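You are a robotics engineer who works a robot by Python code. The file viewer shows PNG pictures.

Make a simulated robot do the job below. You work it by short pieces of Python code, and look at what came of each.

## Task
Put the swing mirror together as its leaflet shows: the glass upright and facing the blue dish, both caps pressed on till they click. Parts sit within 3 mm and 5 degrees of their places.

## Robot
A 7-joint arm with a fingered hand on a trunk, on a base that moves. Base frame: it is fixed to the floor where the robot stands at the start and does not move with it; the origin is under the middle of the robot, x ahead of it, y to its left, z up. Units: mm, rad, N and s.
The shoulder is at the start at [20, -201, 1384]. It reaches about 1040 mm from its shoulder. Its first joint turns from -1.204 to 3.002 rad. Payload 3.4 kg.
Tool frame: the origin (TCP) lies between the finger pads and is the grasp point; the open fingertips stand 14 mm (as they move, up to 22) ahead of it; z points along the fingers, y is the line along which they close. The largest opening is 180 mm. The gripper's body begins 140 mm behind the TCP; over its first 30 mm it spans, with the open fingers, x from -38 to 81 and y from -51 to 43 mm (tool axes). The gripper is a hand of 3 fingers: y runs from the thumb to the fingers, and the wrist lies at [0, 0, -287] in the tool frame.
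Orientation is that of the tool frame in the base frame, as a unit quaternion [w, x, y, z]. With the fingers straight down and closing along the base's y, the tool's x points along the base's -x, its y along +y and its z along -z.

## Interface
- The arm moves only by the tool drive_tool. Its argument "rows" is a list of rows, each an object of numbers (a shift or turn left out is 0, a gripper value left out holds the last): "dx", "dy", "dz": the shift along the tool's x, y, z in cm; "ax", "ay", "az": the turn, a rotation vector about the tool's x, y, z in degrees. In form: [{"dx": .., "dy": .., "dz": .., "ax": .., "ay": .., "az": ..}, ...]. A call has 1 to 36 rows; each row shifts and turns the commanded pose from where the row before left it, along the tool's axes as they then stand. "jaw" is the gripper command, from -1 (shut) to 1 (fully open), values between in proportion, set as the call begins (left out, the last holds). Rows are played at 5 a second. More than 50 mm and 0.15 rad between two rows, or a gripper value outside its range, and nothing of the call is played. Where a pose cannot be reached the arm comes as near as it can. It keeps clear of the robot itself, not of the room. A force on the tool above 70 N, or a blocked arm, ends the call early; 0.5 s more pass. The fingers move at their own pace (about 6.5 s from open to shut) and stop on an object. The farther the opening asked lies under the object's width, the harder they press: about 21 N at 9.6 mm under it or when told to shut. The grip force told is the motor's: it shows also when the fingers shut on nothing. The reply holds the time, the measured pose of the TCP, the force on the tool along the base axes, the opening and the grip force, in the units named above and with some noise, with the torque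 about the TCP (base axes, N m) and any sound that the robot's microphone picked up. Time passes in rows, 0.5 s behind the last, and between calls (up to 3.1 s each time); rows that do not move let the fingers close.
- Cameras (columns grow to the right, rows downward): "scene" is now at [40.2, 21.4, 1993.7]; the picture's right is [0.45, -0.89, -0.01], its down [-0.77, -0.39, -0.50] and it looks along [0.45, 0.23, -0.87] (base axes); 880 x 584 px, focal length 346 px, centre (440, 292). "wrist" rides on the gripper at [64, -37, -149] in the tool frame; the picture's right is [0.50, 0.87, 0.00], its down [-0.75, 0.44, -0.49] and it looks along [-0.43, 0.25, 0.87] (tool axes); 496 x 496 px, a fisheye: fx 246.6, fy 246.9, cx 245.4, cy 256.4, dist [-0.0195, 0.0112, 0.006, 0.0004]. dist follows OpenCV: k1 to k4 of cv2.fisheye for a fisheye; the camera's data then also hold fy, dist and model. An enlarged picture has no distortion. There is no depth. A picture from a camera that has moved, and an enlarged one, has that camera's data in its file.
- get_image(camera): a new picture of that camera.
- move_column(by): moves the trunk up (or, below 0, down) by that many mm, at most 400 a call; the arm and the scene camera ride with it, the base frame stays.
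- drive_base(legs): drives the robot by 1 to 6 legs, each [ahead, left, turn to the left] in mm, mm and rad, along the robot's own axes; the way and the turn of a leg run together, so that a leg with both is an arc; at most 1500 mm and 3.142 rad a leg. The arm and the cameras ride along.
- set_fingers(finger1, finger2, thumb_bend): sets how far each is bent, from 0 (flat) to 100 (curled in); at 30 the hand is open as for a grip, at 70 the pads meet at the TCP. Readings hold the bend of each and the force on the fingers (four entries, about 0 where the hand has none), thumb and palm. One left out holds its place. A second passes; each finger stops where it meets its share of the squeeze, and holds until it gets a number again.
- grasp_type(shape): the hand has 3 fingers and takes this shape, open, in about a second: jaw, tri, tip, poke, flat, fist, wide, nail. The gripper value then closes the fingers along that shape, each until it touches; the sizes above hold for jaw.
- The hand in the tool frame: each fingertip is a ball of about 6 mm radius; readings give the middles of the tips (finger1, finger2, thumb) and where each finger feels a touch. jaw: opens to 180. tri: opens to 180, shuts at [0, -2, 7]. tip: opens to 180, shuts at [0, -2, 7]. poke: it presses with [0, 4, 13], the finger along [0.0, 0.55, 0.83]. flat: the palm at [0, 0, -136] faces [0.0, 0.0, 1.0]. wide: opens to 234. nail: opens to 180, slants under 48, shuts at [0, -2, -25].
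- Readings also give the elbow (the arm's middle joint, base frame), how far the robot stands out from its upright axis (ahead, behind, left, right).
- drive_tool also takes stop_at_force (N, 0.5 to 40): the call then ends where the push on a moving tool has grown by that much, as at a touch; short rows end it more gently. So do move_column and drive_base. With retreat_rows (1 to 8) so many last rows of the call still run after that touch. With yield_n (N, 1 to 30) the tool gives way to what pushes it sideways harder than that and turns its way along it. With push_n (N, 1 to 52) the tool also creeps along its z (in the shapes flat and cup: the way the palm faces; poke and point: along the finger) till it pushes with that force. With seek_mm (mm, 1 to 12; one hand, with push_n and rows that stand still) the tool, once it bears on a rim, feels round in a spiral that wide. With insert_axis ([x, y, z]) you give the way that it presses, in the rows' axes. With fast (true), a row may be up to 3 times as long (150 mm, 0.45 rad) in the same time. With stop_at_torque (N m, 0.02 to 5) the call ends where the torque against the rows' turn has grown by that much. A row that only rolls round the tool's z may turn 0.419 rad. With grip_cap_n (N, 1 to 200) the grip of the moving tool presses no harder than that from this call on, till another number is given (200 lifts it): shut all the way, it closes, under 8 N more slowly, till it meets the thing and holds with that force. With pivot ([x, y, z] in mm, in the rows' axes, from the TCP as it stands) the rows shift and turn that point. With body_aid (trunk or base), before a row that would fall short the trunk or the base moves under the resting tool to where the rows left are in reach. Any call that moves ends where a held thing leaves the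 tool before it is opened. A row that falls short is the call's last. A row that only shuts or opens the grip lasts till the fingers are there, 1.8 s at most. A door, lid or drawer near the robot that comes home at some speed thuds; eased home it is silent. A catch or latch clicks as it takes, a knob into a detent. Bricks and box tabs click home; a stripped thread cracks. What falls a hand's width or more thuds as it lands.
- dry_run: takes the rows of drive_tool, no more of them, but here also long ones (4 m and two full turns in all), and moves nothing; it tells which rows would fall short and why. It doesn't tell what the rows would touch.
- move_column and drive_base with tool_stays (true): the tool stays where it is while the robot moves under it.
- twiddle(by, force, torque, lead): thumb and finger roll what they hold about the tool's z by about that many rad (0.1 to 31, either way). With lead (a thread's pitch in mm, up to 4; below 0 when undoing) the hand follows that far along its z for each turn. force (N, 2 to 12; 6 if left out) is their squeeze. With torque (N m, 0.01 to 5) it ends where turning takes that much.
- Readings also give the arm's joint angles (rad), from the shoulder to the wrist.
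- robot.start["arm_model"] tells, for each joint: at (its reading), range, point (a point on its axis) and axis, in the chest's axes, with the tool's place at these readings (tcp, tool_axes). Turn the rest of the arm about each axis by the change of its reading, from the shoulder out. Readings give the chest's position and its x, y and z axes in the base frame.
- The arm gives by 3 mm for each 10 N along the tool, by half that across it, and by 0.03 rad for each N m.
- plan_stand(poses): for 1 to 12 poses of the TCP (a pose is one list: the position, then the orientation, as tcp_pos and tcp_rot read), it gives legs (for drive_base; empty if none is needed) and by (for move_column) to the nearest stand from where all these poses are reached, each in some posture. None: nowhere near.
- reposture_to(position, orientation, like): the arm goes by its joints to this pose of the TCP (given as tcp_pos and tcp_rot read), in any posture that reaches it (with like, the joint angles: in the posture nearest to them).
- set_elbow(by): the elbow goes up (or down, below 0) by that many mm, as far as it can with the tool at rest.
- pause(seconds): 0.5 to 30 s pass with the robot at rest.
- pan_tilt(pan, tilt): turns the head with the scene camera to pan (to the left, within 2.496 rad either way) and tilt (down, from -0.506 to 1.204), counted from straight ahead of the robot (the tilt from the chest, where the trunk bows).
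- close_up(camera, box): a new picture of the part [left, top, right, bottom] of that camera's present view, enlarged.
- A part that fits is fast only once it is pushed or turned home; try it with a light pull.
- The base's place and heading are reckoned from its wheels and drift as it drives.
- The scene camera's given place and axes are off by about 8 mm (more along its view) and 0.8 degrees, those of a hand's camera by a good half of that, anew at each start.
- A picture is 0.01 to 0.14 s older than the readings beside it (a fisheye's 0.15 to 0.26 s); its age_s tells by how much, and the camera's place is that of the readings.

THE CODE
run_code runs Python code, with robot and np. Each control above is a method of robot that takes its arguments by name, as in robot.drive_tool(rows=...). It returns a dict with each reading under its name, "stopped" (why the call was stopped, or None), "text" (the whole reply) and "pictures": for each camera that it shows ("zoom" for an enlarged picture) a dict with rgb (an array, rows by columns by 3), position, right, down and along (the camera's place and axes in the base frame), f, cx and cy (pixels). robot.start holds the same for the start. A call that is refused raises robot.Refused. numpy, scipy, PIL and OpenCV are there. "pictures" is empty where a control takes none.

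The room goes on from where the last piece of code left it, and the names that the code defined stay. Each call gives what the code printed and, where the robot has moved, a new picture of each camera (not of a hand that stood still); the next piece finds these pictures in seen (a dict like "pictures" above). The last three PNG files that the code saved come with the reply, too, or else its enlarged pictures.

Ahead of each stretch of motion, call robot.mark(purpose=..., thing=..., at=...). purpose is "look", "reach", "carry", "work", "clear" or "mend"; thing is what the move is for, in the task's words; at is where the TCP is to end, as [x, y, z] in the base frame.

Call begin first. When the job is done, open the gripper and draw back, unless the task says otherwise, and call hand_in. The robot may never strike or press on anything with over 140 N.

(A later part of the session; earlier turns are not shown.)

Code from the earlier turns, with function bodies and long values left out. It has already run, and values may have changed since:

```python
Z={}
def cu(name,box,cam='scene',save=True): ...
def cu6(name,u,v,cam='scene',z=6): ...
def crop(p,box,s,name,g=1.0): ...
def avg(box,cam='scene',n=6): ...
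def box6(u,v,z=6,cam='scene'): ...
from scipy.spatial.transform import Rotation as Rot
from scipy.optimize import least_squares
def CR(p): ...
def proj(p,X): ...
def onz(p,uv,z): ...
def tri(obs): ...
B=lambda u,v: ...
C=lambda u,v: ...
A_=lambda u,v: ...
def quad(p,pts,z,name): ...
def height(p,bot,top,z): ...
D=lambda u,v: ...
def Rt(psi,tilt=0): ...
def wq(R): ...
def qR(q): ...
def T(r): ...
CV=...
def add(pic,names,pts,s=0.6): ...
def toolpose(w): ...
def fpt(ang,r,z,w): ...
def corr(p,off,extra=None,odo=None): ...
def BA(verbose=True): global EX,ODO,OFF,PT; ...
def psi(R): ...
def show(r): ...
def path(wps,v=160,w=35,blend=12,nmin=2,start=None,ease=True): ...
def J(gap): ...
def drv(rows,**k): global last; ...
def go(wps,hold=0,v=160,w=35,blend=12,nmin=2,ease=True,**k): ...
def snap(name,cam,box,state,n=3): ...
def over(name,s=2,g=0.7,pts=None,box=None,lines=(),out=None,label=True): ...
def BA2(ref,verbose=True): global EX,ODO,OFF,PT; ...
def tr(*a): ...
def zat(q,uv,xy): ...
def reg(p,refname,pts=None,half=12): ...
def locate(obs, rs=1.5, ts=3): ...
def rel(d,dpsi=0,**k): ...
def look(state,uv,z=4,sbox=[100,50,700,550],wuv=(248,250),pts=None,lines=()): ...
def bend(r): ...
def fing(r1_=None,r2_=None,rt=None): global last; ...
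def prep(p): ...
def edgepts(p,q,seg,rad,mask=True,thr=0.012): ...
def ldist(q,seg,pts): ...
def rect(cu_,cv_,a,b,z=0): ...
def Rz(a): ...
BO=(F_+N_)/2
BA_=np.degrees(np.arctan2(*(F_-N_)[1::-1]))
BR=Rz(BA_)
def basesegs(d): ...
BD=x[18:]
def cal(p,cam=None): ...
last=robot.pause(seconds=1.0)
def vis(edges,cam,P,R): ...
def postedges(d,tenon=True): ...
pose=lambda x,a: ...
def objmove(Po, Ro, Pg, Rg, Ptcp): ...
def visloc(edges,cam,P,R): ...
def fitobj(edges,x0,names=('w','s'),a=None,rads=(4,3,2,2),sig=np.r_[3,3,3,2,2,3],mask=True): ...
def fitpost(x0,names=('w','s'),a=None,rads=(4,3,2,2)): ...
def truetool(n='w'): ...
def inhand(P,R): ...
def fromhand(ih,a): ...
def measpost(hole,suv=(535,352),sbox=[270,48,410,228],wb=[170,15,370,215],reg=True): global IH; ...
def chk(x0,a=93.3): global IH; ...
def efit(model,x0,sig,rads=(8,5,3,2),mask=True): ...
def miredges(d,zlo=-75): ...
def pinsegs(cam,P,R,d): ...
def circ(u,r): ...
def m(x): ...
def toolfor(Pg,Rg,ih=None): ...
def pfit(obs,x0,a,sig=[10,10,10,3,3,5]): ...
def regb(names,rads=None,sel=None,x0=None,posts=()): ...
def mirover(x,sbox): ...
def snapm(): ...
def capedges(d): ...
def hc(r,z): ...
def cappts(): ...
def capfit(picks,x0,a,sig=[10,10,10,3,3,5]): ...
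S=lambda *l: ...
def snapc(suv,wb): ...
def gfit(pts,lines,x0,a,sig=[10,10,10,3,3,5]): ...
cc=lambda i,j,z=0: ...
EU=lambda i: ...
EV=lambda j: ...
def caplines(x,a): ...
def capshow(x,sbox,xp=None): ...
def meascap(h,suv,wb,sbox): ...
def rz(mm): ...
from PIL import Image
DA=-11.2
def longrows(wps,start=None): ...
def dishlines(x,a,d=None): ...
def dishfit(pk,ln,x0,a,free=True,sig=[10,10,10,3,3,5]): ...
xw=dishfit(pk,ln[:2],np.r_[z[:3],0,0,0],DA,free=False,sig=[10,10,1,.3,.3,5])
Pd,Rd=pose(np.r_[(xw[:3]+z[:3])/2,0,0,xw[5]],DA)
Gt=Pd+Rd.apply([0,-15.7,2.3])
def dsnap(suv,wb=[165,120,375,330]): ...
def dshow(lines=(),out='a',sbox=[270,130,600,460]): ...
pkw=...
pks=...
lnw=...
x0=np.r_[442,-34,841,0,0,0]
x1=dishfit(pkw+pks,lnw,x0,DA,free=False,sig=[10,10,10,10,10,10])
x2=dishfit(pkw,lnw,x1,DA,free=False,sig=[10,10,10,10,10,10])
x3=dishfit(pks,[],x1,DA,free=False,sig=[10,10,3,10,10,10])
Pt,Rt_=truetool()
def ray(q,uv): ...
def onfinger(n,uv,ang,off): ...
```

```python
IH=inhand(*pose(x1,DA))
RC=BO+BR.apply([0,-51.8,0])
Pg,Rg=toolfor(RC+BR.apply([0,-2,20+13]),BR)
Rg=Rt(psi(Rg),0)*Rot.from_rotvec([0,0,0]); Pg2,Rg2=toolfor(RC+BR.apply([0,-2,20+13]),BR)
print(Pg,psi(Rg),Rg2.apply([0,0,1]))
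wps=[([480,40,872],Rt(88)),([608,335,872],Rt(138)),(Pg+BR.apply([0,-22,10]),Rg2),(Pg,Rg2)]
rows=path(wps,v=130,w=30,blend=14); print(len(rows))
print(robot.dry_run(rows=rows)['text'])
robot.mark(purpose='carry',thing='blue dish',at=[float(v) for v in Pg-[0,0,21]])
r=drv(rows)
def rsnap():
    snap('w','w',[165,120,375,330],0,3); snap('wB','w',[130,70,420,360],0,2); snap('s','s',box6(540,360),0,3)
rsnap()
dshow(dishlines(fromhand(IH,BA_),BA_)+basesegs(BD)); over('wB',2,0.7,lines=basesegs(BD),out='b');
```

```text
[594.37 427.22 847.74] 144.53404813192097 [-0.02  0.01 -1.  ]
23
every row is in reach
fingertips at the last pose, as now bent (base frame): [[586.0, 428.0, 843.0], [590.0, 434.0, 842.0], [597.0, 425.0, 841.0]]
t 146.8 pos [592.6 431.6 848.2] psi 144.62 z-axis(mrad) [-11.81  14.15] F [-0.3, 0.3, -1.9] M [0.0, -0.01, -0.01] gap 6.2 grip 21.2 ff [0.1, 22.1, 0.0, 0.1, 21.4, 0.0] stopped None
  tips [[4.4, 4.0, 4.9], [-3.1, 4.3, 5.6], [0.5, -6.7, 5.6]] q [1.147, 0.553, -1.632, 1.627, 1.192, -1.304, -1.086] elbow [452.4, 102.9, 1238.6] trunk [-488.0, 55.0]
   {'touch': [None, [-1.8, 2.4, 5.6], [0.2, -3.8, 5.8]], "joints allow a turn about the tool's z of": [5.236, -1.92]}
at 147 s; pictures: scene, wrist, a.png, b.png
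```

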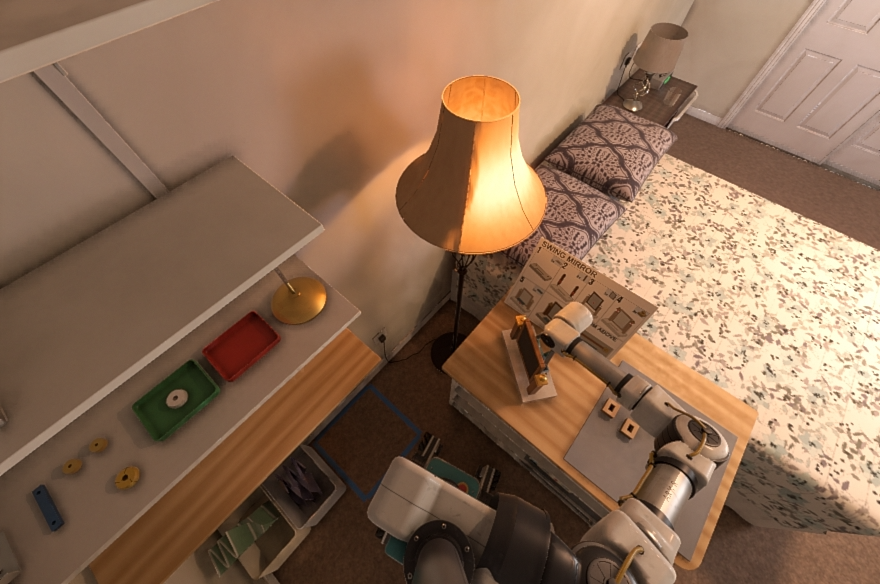

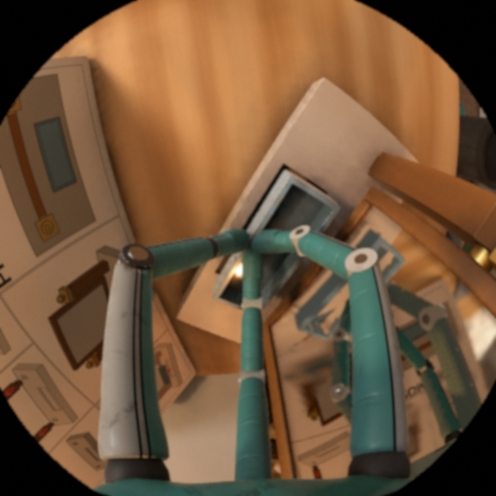

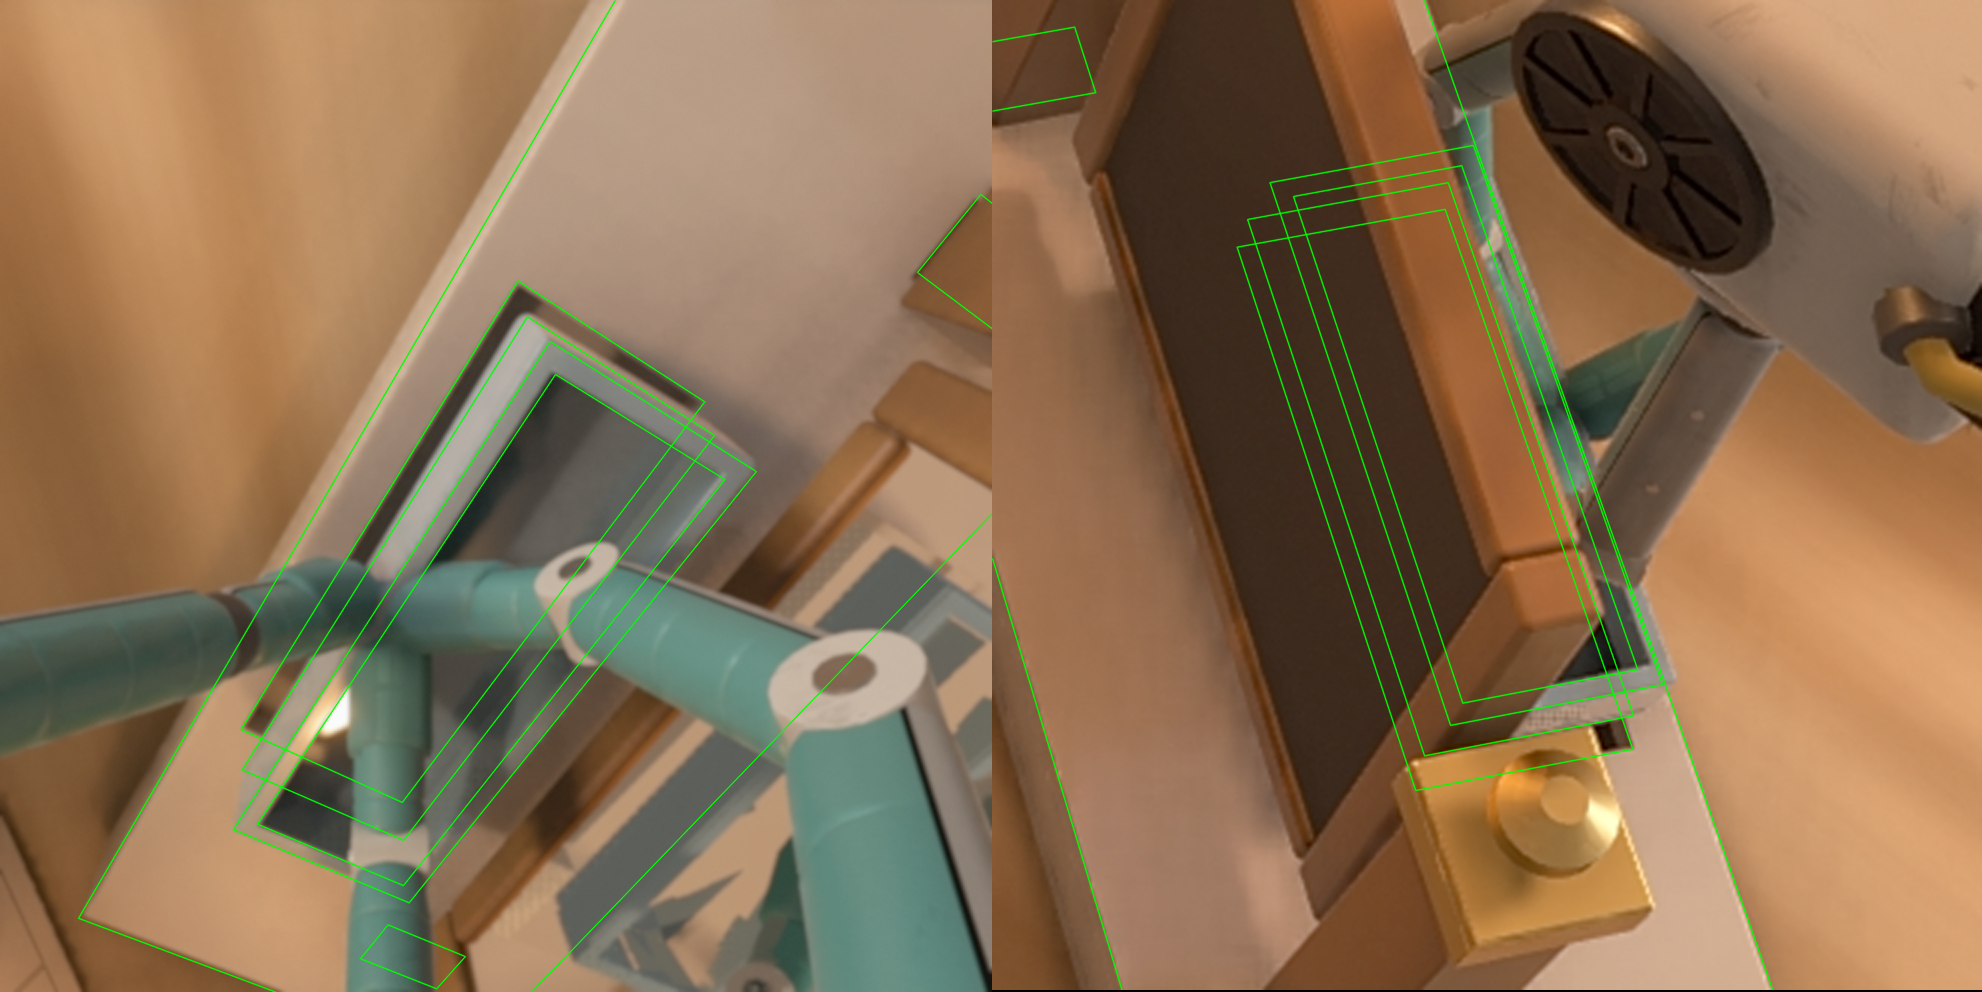

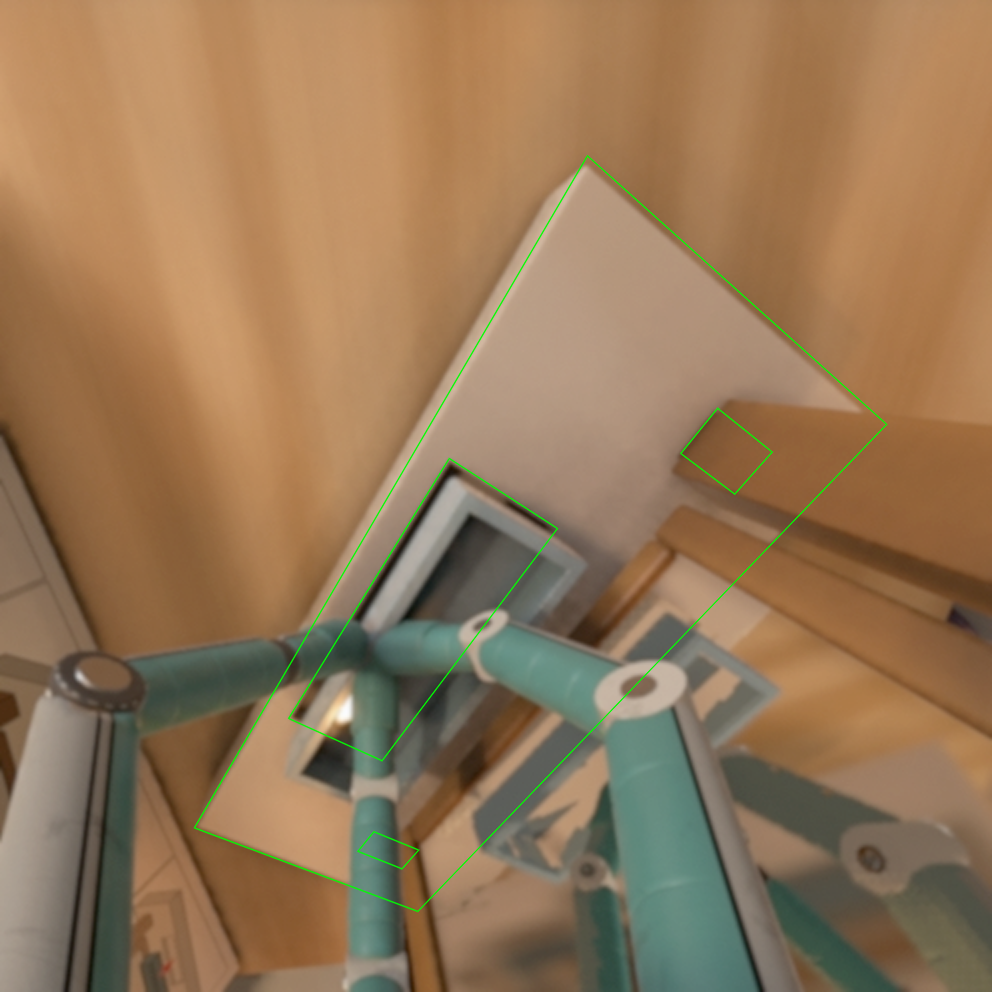

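```python
def measd(show_=True):
    regb(['s'],sel=range(4)); regb(['w','wB'],sel=range(8),rads=(8,5,3,2,2))
    x=fromhand(IH,BA_); P,R=pose(x,BA_)
    print('dish',x,'bottom - recess (uvz)',BR.inv().apply(P+R.apply([0,0,-20])-RC))
    if show_:
        dshow(dishlines(x,BA_)+basesegs(BD)[:8]); over('wB',2,0.7,lines=basesegs(BD)[:8],out='b'); dshow(out='c')
    return x
x=measd()
```

```text
n 81 median px 0.21 inl 0.98 sd [0.58 0.54 0.52 0.67 0.73 0.52]
reg ['s'] [-0.41  0.04  1.74 -0.63 -0.77  0.6 ]
  n 161 median px 0.27 inl 0.90 sd [1.31 1.41 0.86 0.27 0.25 0.19]
reg ['w', 'wB'] [-2.7   0.17  2.24  1.28 -0.91  2.09]
dish [578.69 439.27 847.58   0.06  -0.3    0.22] bottom - recess (uvz) [ 1.7  -0.5  13.99]
at 147 s; pictures: a.png, b.png, c.png
```

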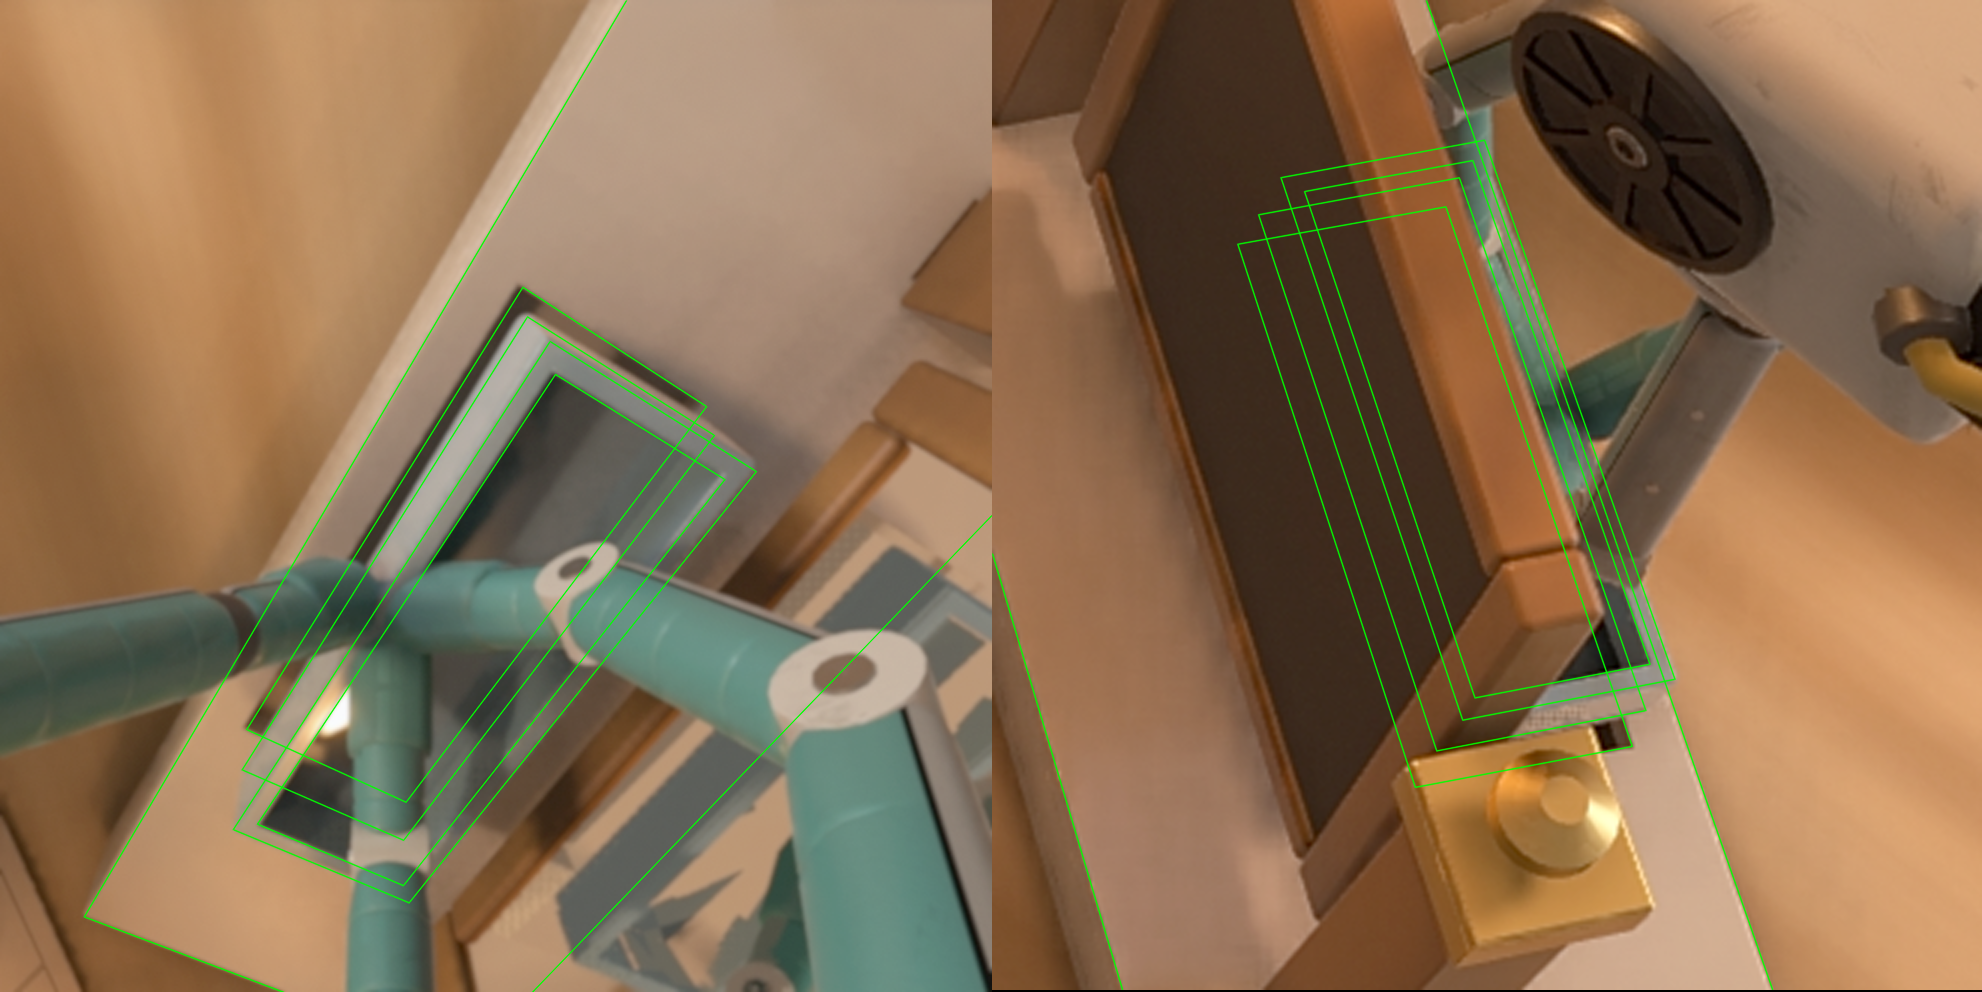

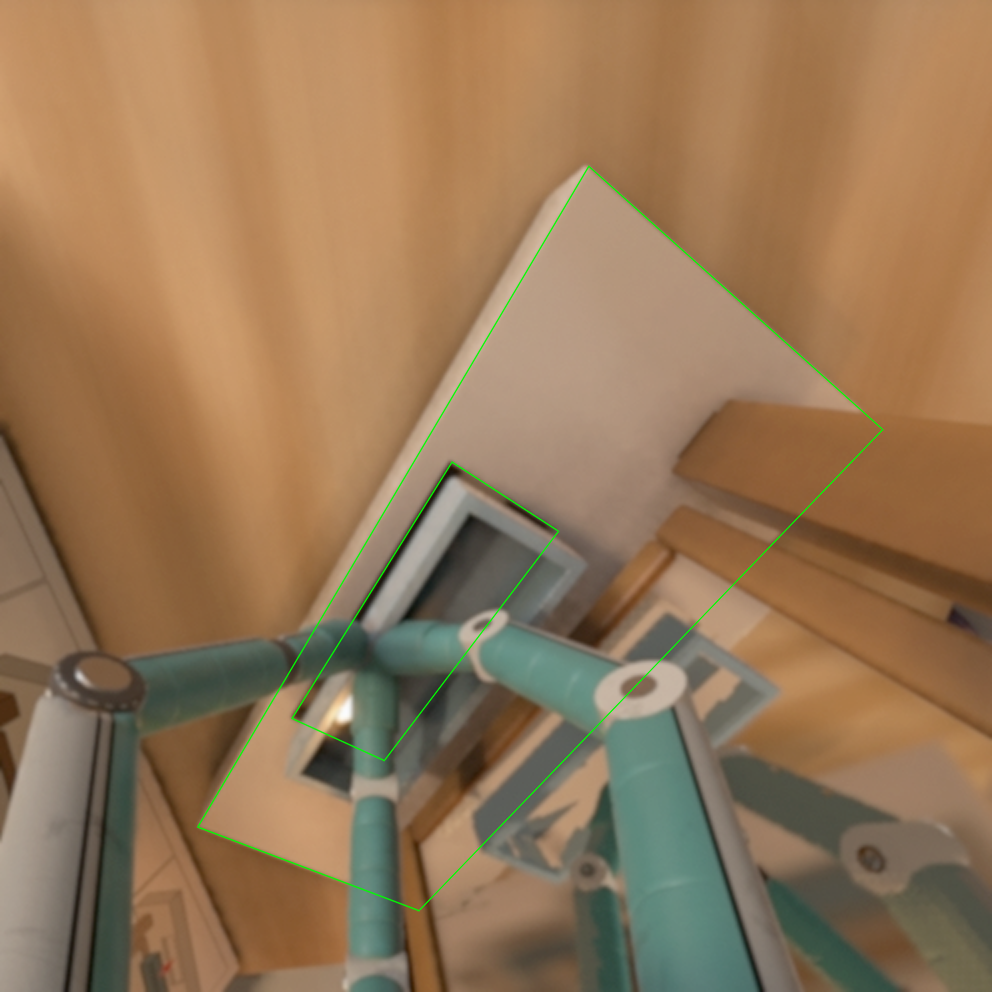

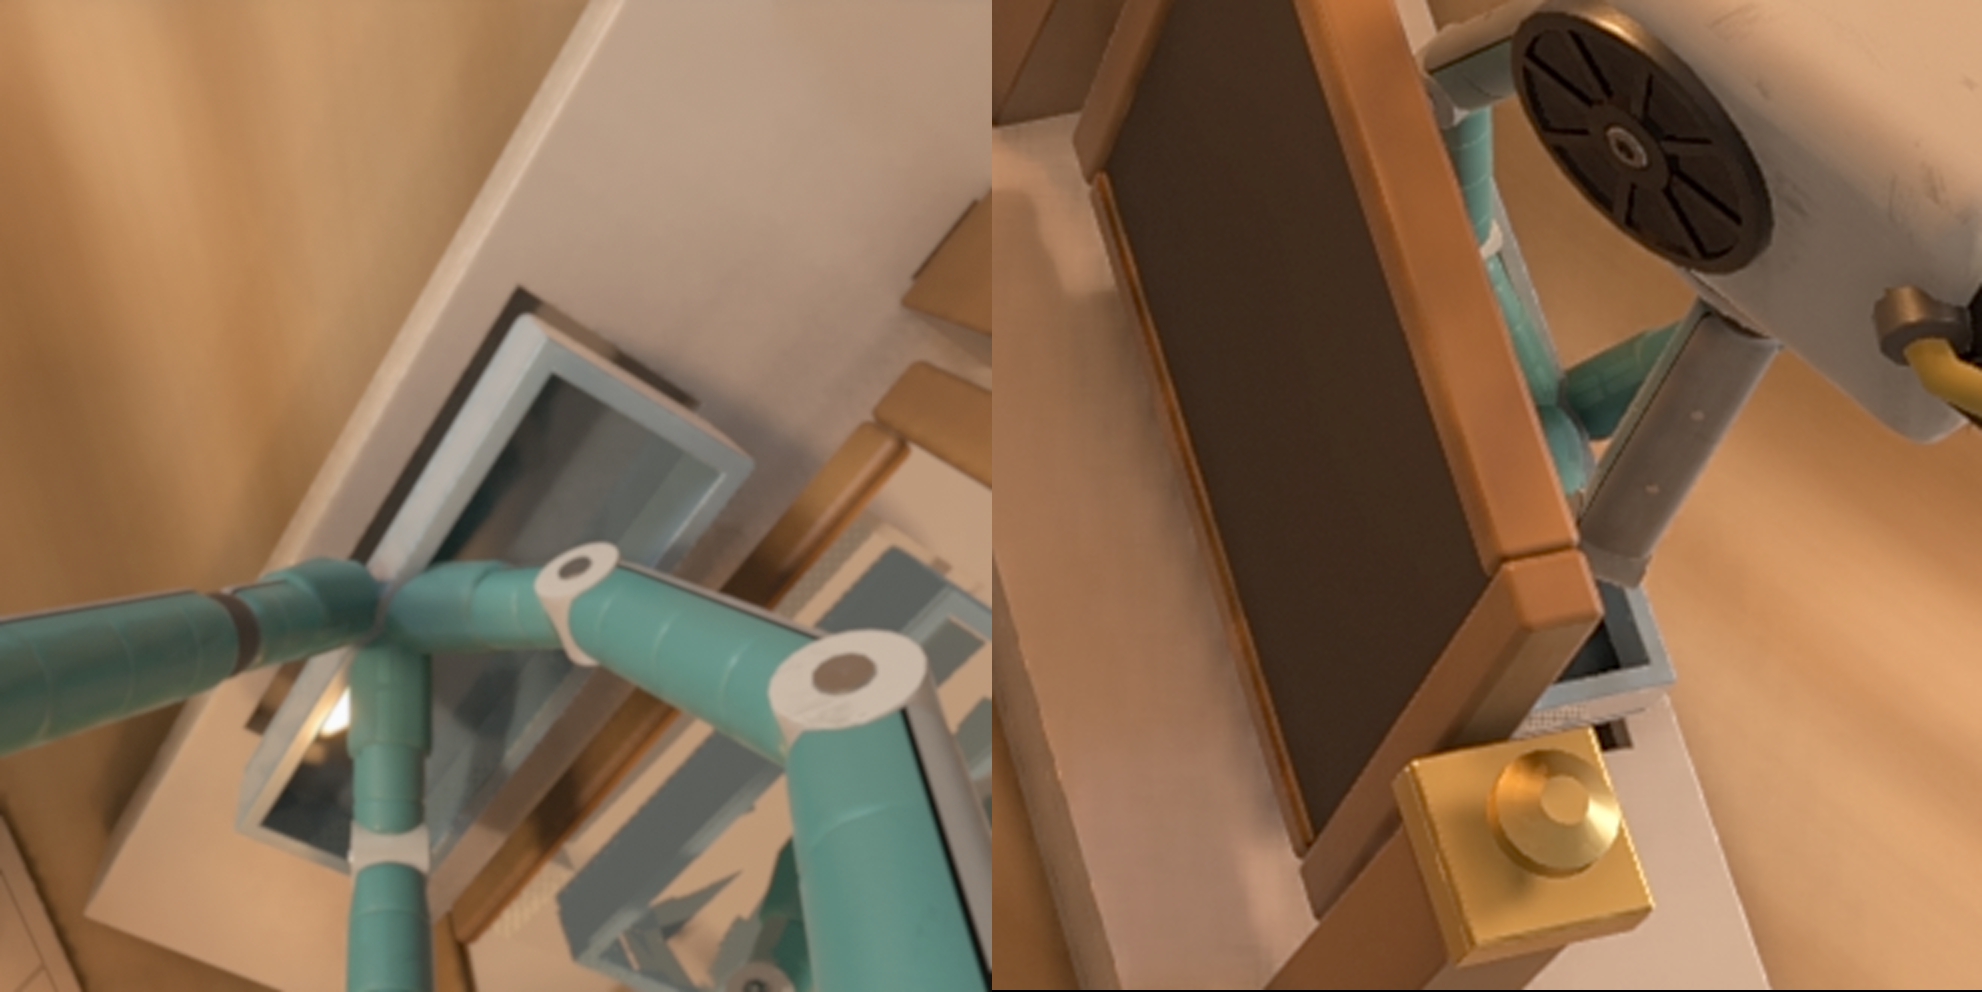

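```python
snap('w1','w',[262,155,345,238],0,3); snap('w2','w',[190,240,273,323],0,3)
xw_=regb(['w','wB','w1','w2'],sel=range(8),rads=(8,5,3,2,2))
x=fromhand(IH,BA_)
im=np.hstack([over('w1',2,0.7),over('w2',2,0.7)]); Image.fromarray(im).save('a.png')
L=dishlines(x,BA_)+basesegs(BD)[:8]
im=np.hstack([over('w1',2,0.7,lines=L),over('w2',2,0.7,lines=L)]); Image.fromarray(im).save('b.png')
```

```text
n 196 median px 0.27 inl 0.86 sd [1.25 1.35 0.51 0.25 0.23 0.16]
reg ['w', 'wB', 'w1', 'w2'] [-2.43  0.42  0.97  0.41 -0.43  2.17]
at 147 s; pictures: a.png, b.png
```

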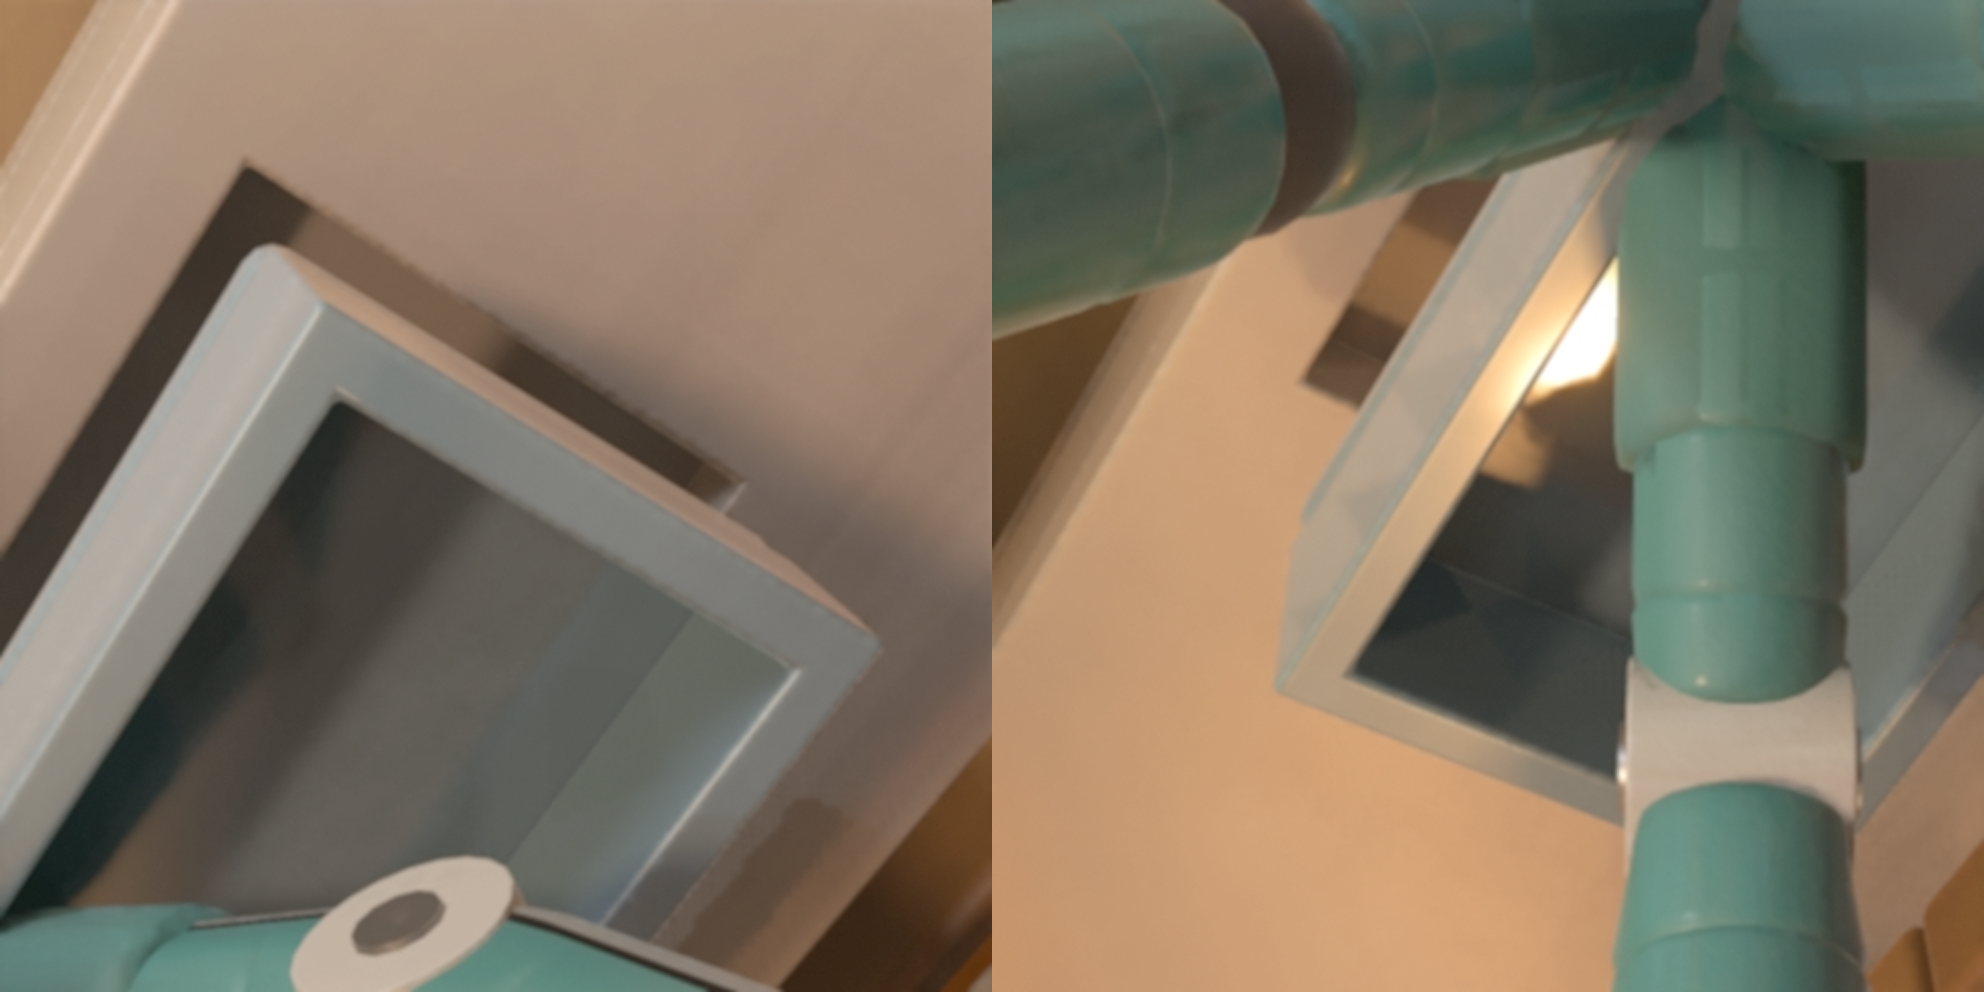

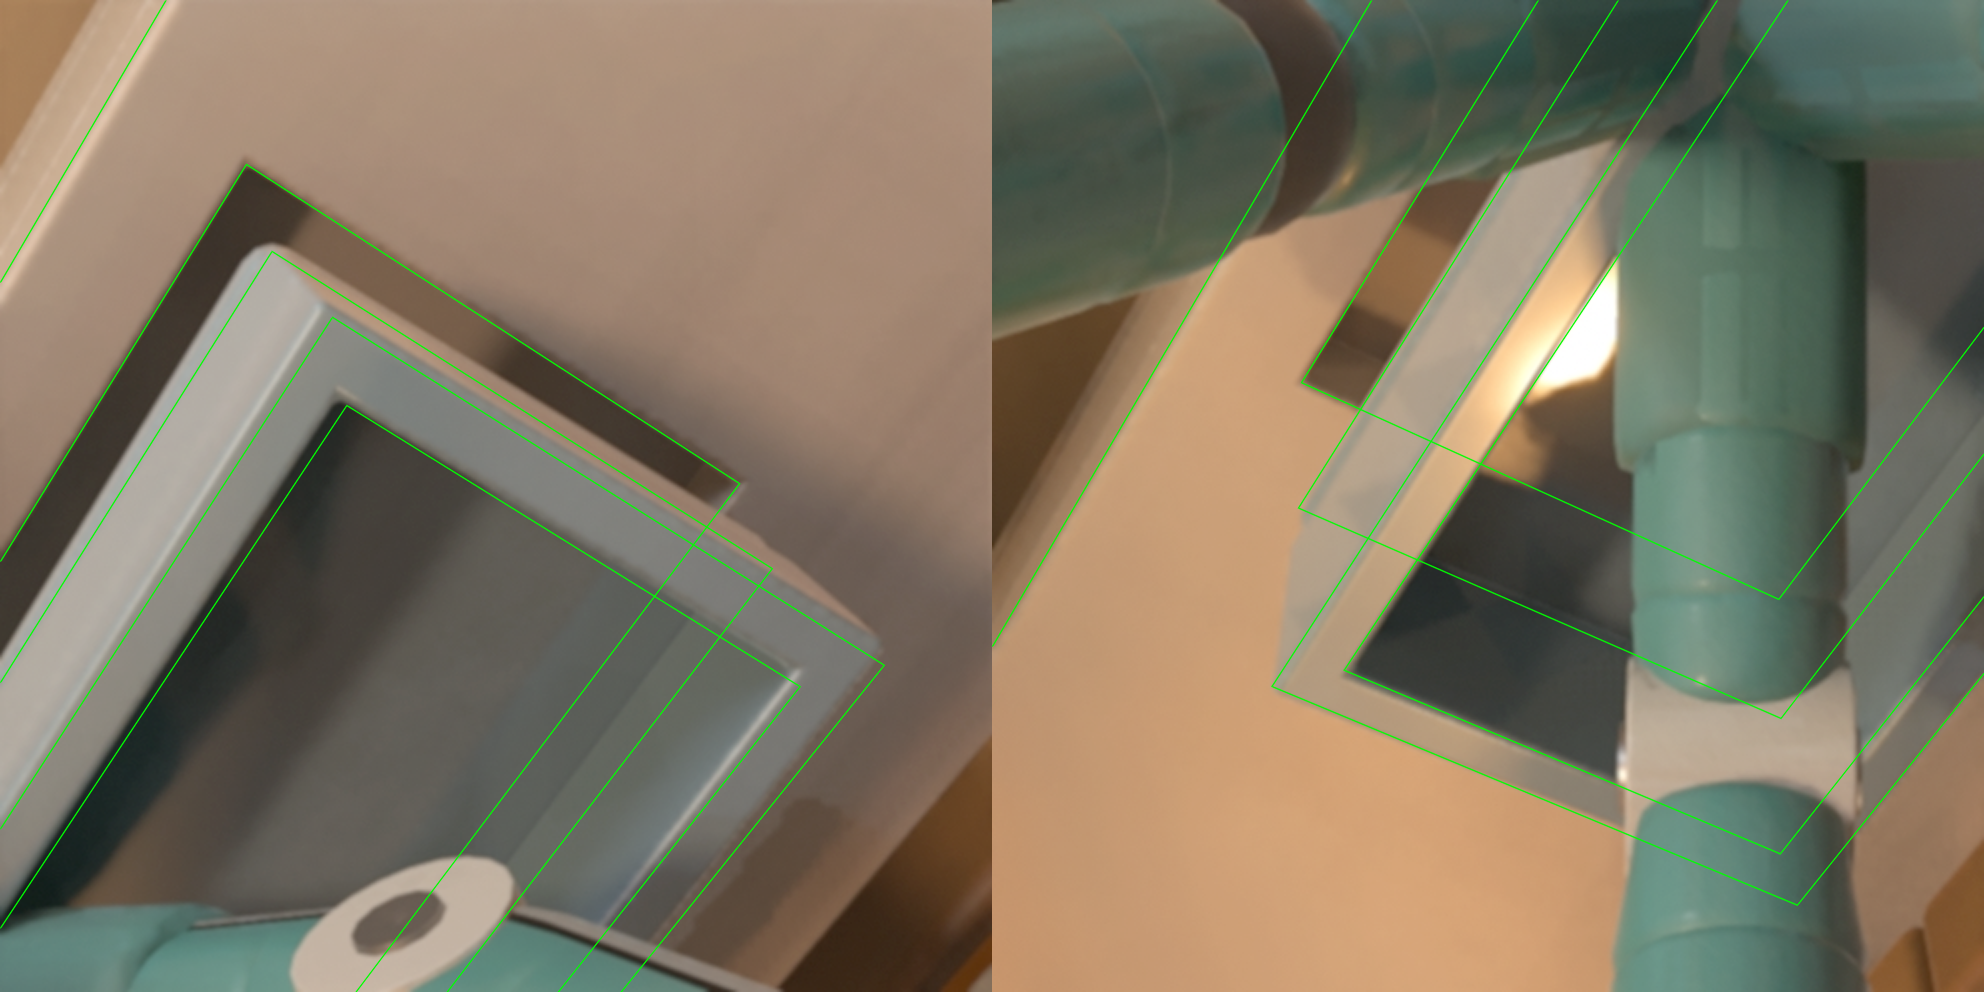

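```python
over('s',3,0.7,box=[270,130,600,460])
pk=[('w1',k,uv) for k,uv in [(('o',-1,-1),(320,304)),(('i',-1,-1),(339,396)),(('o',-1,1),(886,644)),(('i',-1,1),(797,667)),(('b',-1,-1),(261,235))]]
pk+=[('w2',k,(u-992,v)) for k,(u,v) in [(('o',1,-1),(1275,692)),(('i',1,-1),(1345,677))]]
ln=[('w2',('i',-1,1),('i',1,1),S((1925,680),(1868,752))),('w2',('o',-1,1),('o',1,1),S((1984,662),(1865,826))),('w2',('b',-1,-1),('b',1,-1),S((1360,408),(1503,175))),('w1',('b',-1,-1),('b',-1,1),[(755,535)])]
pks=[('s',k,(u-992,v)) for k,(u,v) in [(('o',-1,-1),(1677,680)),(('i',-1,-1),(1650,664))]]
for p_ in (pk,pk+pks):
    x=dishfit(p_,ln,x,BA_,free=False,sig=[10,10,10,10,10,10]); P,R=pose(x,BA_)
    print('bottom - recess',BR.inv().apply(P+R.apply([0,0,-20])-RC),'rot uvz',np.degrees((BR.inv()*R).as_rotvec()))
def res(d):
    s=RC+BR.apply([[55.61,-21,-d[0]],[55.61,21,-d[0]]]); return ldist(cal(Z['w2']),s,[CV['w2'](*q) for q in S((1332,339),(1385,362))])
print(least_squares(res,[8]).x)
```

```text
fit [578.02 438.83 848.78  -0.87  -0.89   0.99]
 res [ 0.92  0.13 -0.71 -1.38 -0.76  0.72  1.31  0.78 -1.32 -0.65  0.07  0.6   1.19 -0.69  2.08  1.59 -3.89  0.13 -0.    0.45  0.83]
bottom - recess [ 0.81 -0.57 15.2 ] rot uvz [-1.23  0.21  0.99]
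fit [577.98 438.87 848.64  -0.76  -0.95   0.94]
 res [ 1.26  0.06 -0.41 -1.49 -1.1   0.66  1.07  0.68 -1.13 -0.3   0.19  0.5   1.32 -0.8   1.04 -0.45  1.62 -0.    2.1   1.59 -3.85  0.12 -0.1   0.3
  1.32]
bottom - recess [ 0.87 -0.5  15.06] rot uvz [-1.21  0.08  0.94]
[7.7]
at 147 s; pictures: none, as the robot has not moved
```

```python
IH=inhand(*pose(x,BA_))
Po,Ro=pose(x,BA_)
wp=objmove(Po,Ro,RC+[0,0,23],BR*Rot.from_rotvec(np.radians([-0.3,0,0.15])),truetool()[0]); print(wp[0]-T(last)[0])
r=go([wp],v=20,w=5)
def rsnap2():
    rsnap(); snap('w1','w',[262,155,345,238],0,3); snap('w2','w',[190,240,273,323],0,3)
    regb(['s'],sel=range(4)); regb(['w','wB','w1','w2'],sel=range(4),rads=(8,5,3,2,2),x0=xw_)
    x=fromhand(IH,BA_); P,R=pose(x,BA_)
    print('bottom - recess',BR.inv().apply(P+R.apply([0,0,-20])-RC),'rot uvz',np.degrees((BR.inv()*R).as_rotvec()))
    im=np.hstack([over('w1',2,0.7),over('w2',2,0.7)]); Image.fromarray(im).save('a.png')
    L=dishlines(x,BA_)+basesegs(BD)[:8]
    im=np.hstack([over('w1',2,0.7,lines=L),over('w2',2,0.7,lines=L)]); Image.fromarray(im).save('b.png'); dshow(L,'c'); return x
x=rsnap2()
```

```text
[ -0.7   -0.89 -12.33]
t 148.3 pos [592.3 428.2 834.6] psi 144.00 z-axis(mrad) [-26.96  17.68] F [1.4, -0.4, -0.8] M [-0.01, 0.02, -0.01] gap 6.2 grip 20.9 ff [0.0, 22.2, 0.0, 0.0, 21.4, 0.0] stopped None
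  tips [[4.4, 4.0, 4.9], [-3.1, 4.3, 5.6], [0.5, -6.7, 5.6]] q [1.129, 0.55, -1.632, 1.602, 1.196, -1.29, -1.098] elbow [450.9, 105.1, 1230.5] trunk [-488.0, 55.0]
   {'touch': [None, [-0.9, 2.0, 6.0], [1.3, -5.0, 5.5]], "joints allow a turn about the tool's z of": [5.236, -1.92]}
  n 83 median px 0.01 inl 0.99 sd [0.58 0.54 0.52 0.67 0.73 0.52]
reg ['s'] [-0.36  0.06  1.65 -0.58 -0.75  0.6 ]
  n 94 median px 0.28 inl 0.84 sd [1.88 1.41 0.91 0.31 0.4  0.29]
reg ['w', 'wB', 'w1', 'w2'] [-1.4  -0.    3.23  0.87 -0.2   3.25]
bottom - recess [-2.59 -1.01  3.72] rot uvz [-0.57  0.41  0.55]
at 148 s; pictures: scene, wrist, a.png, b.png, c.png
```

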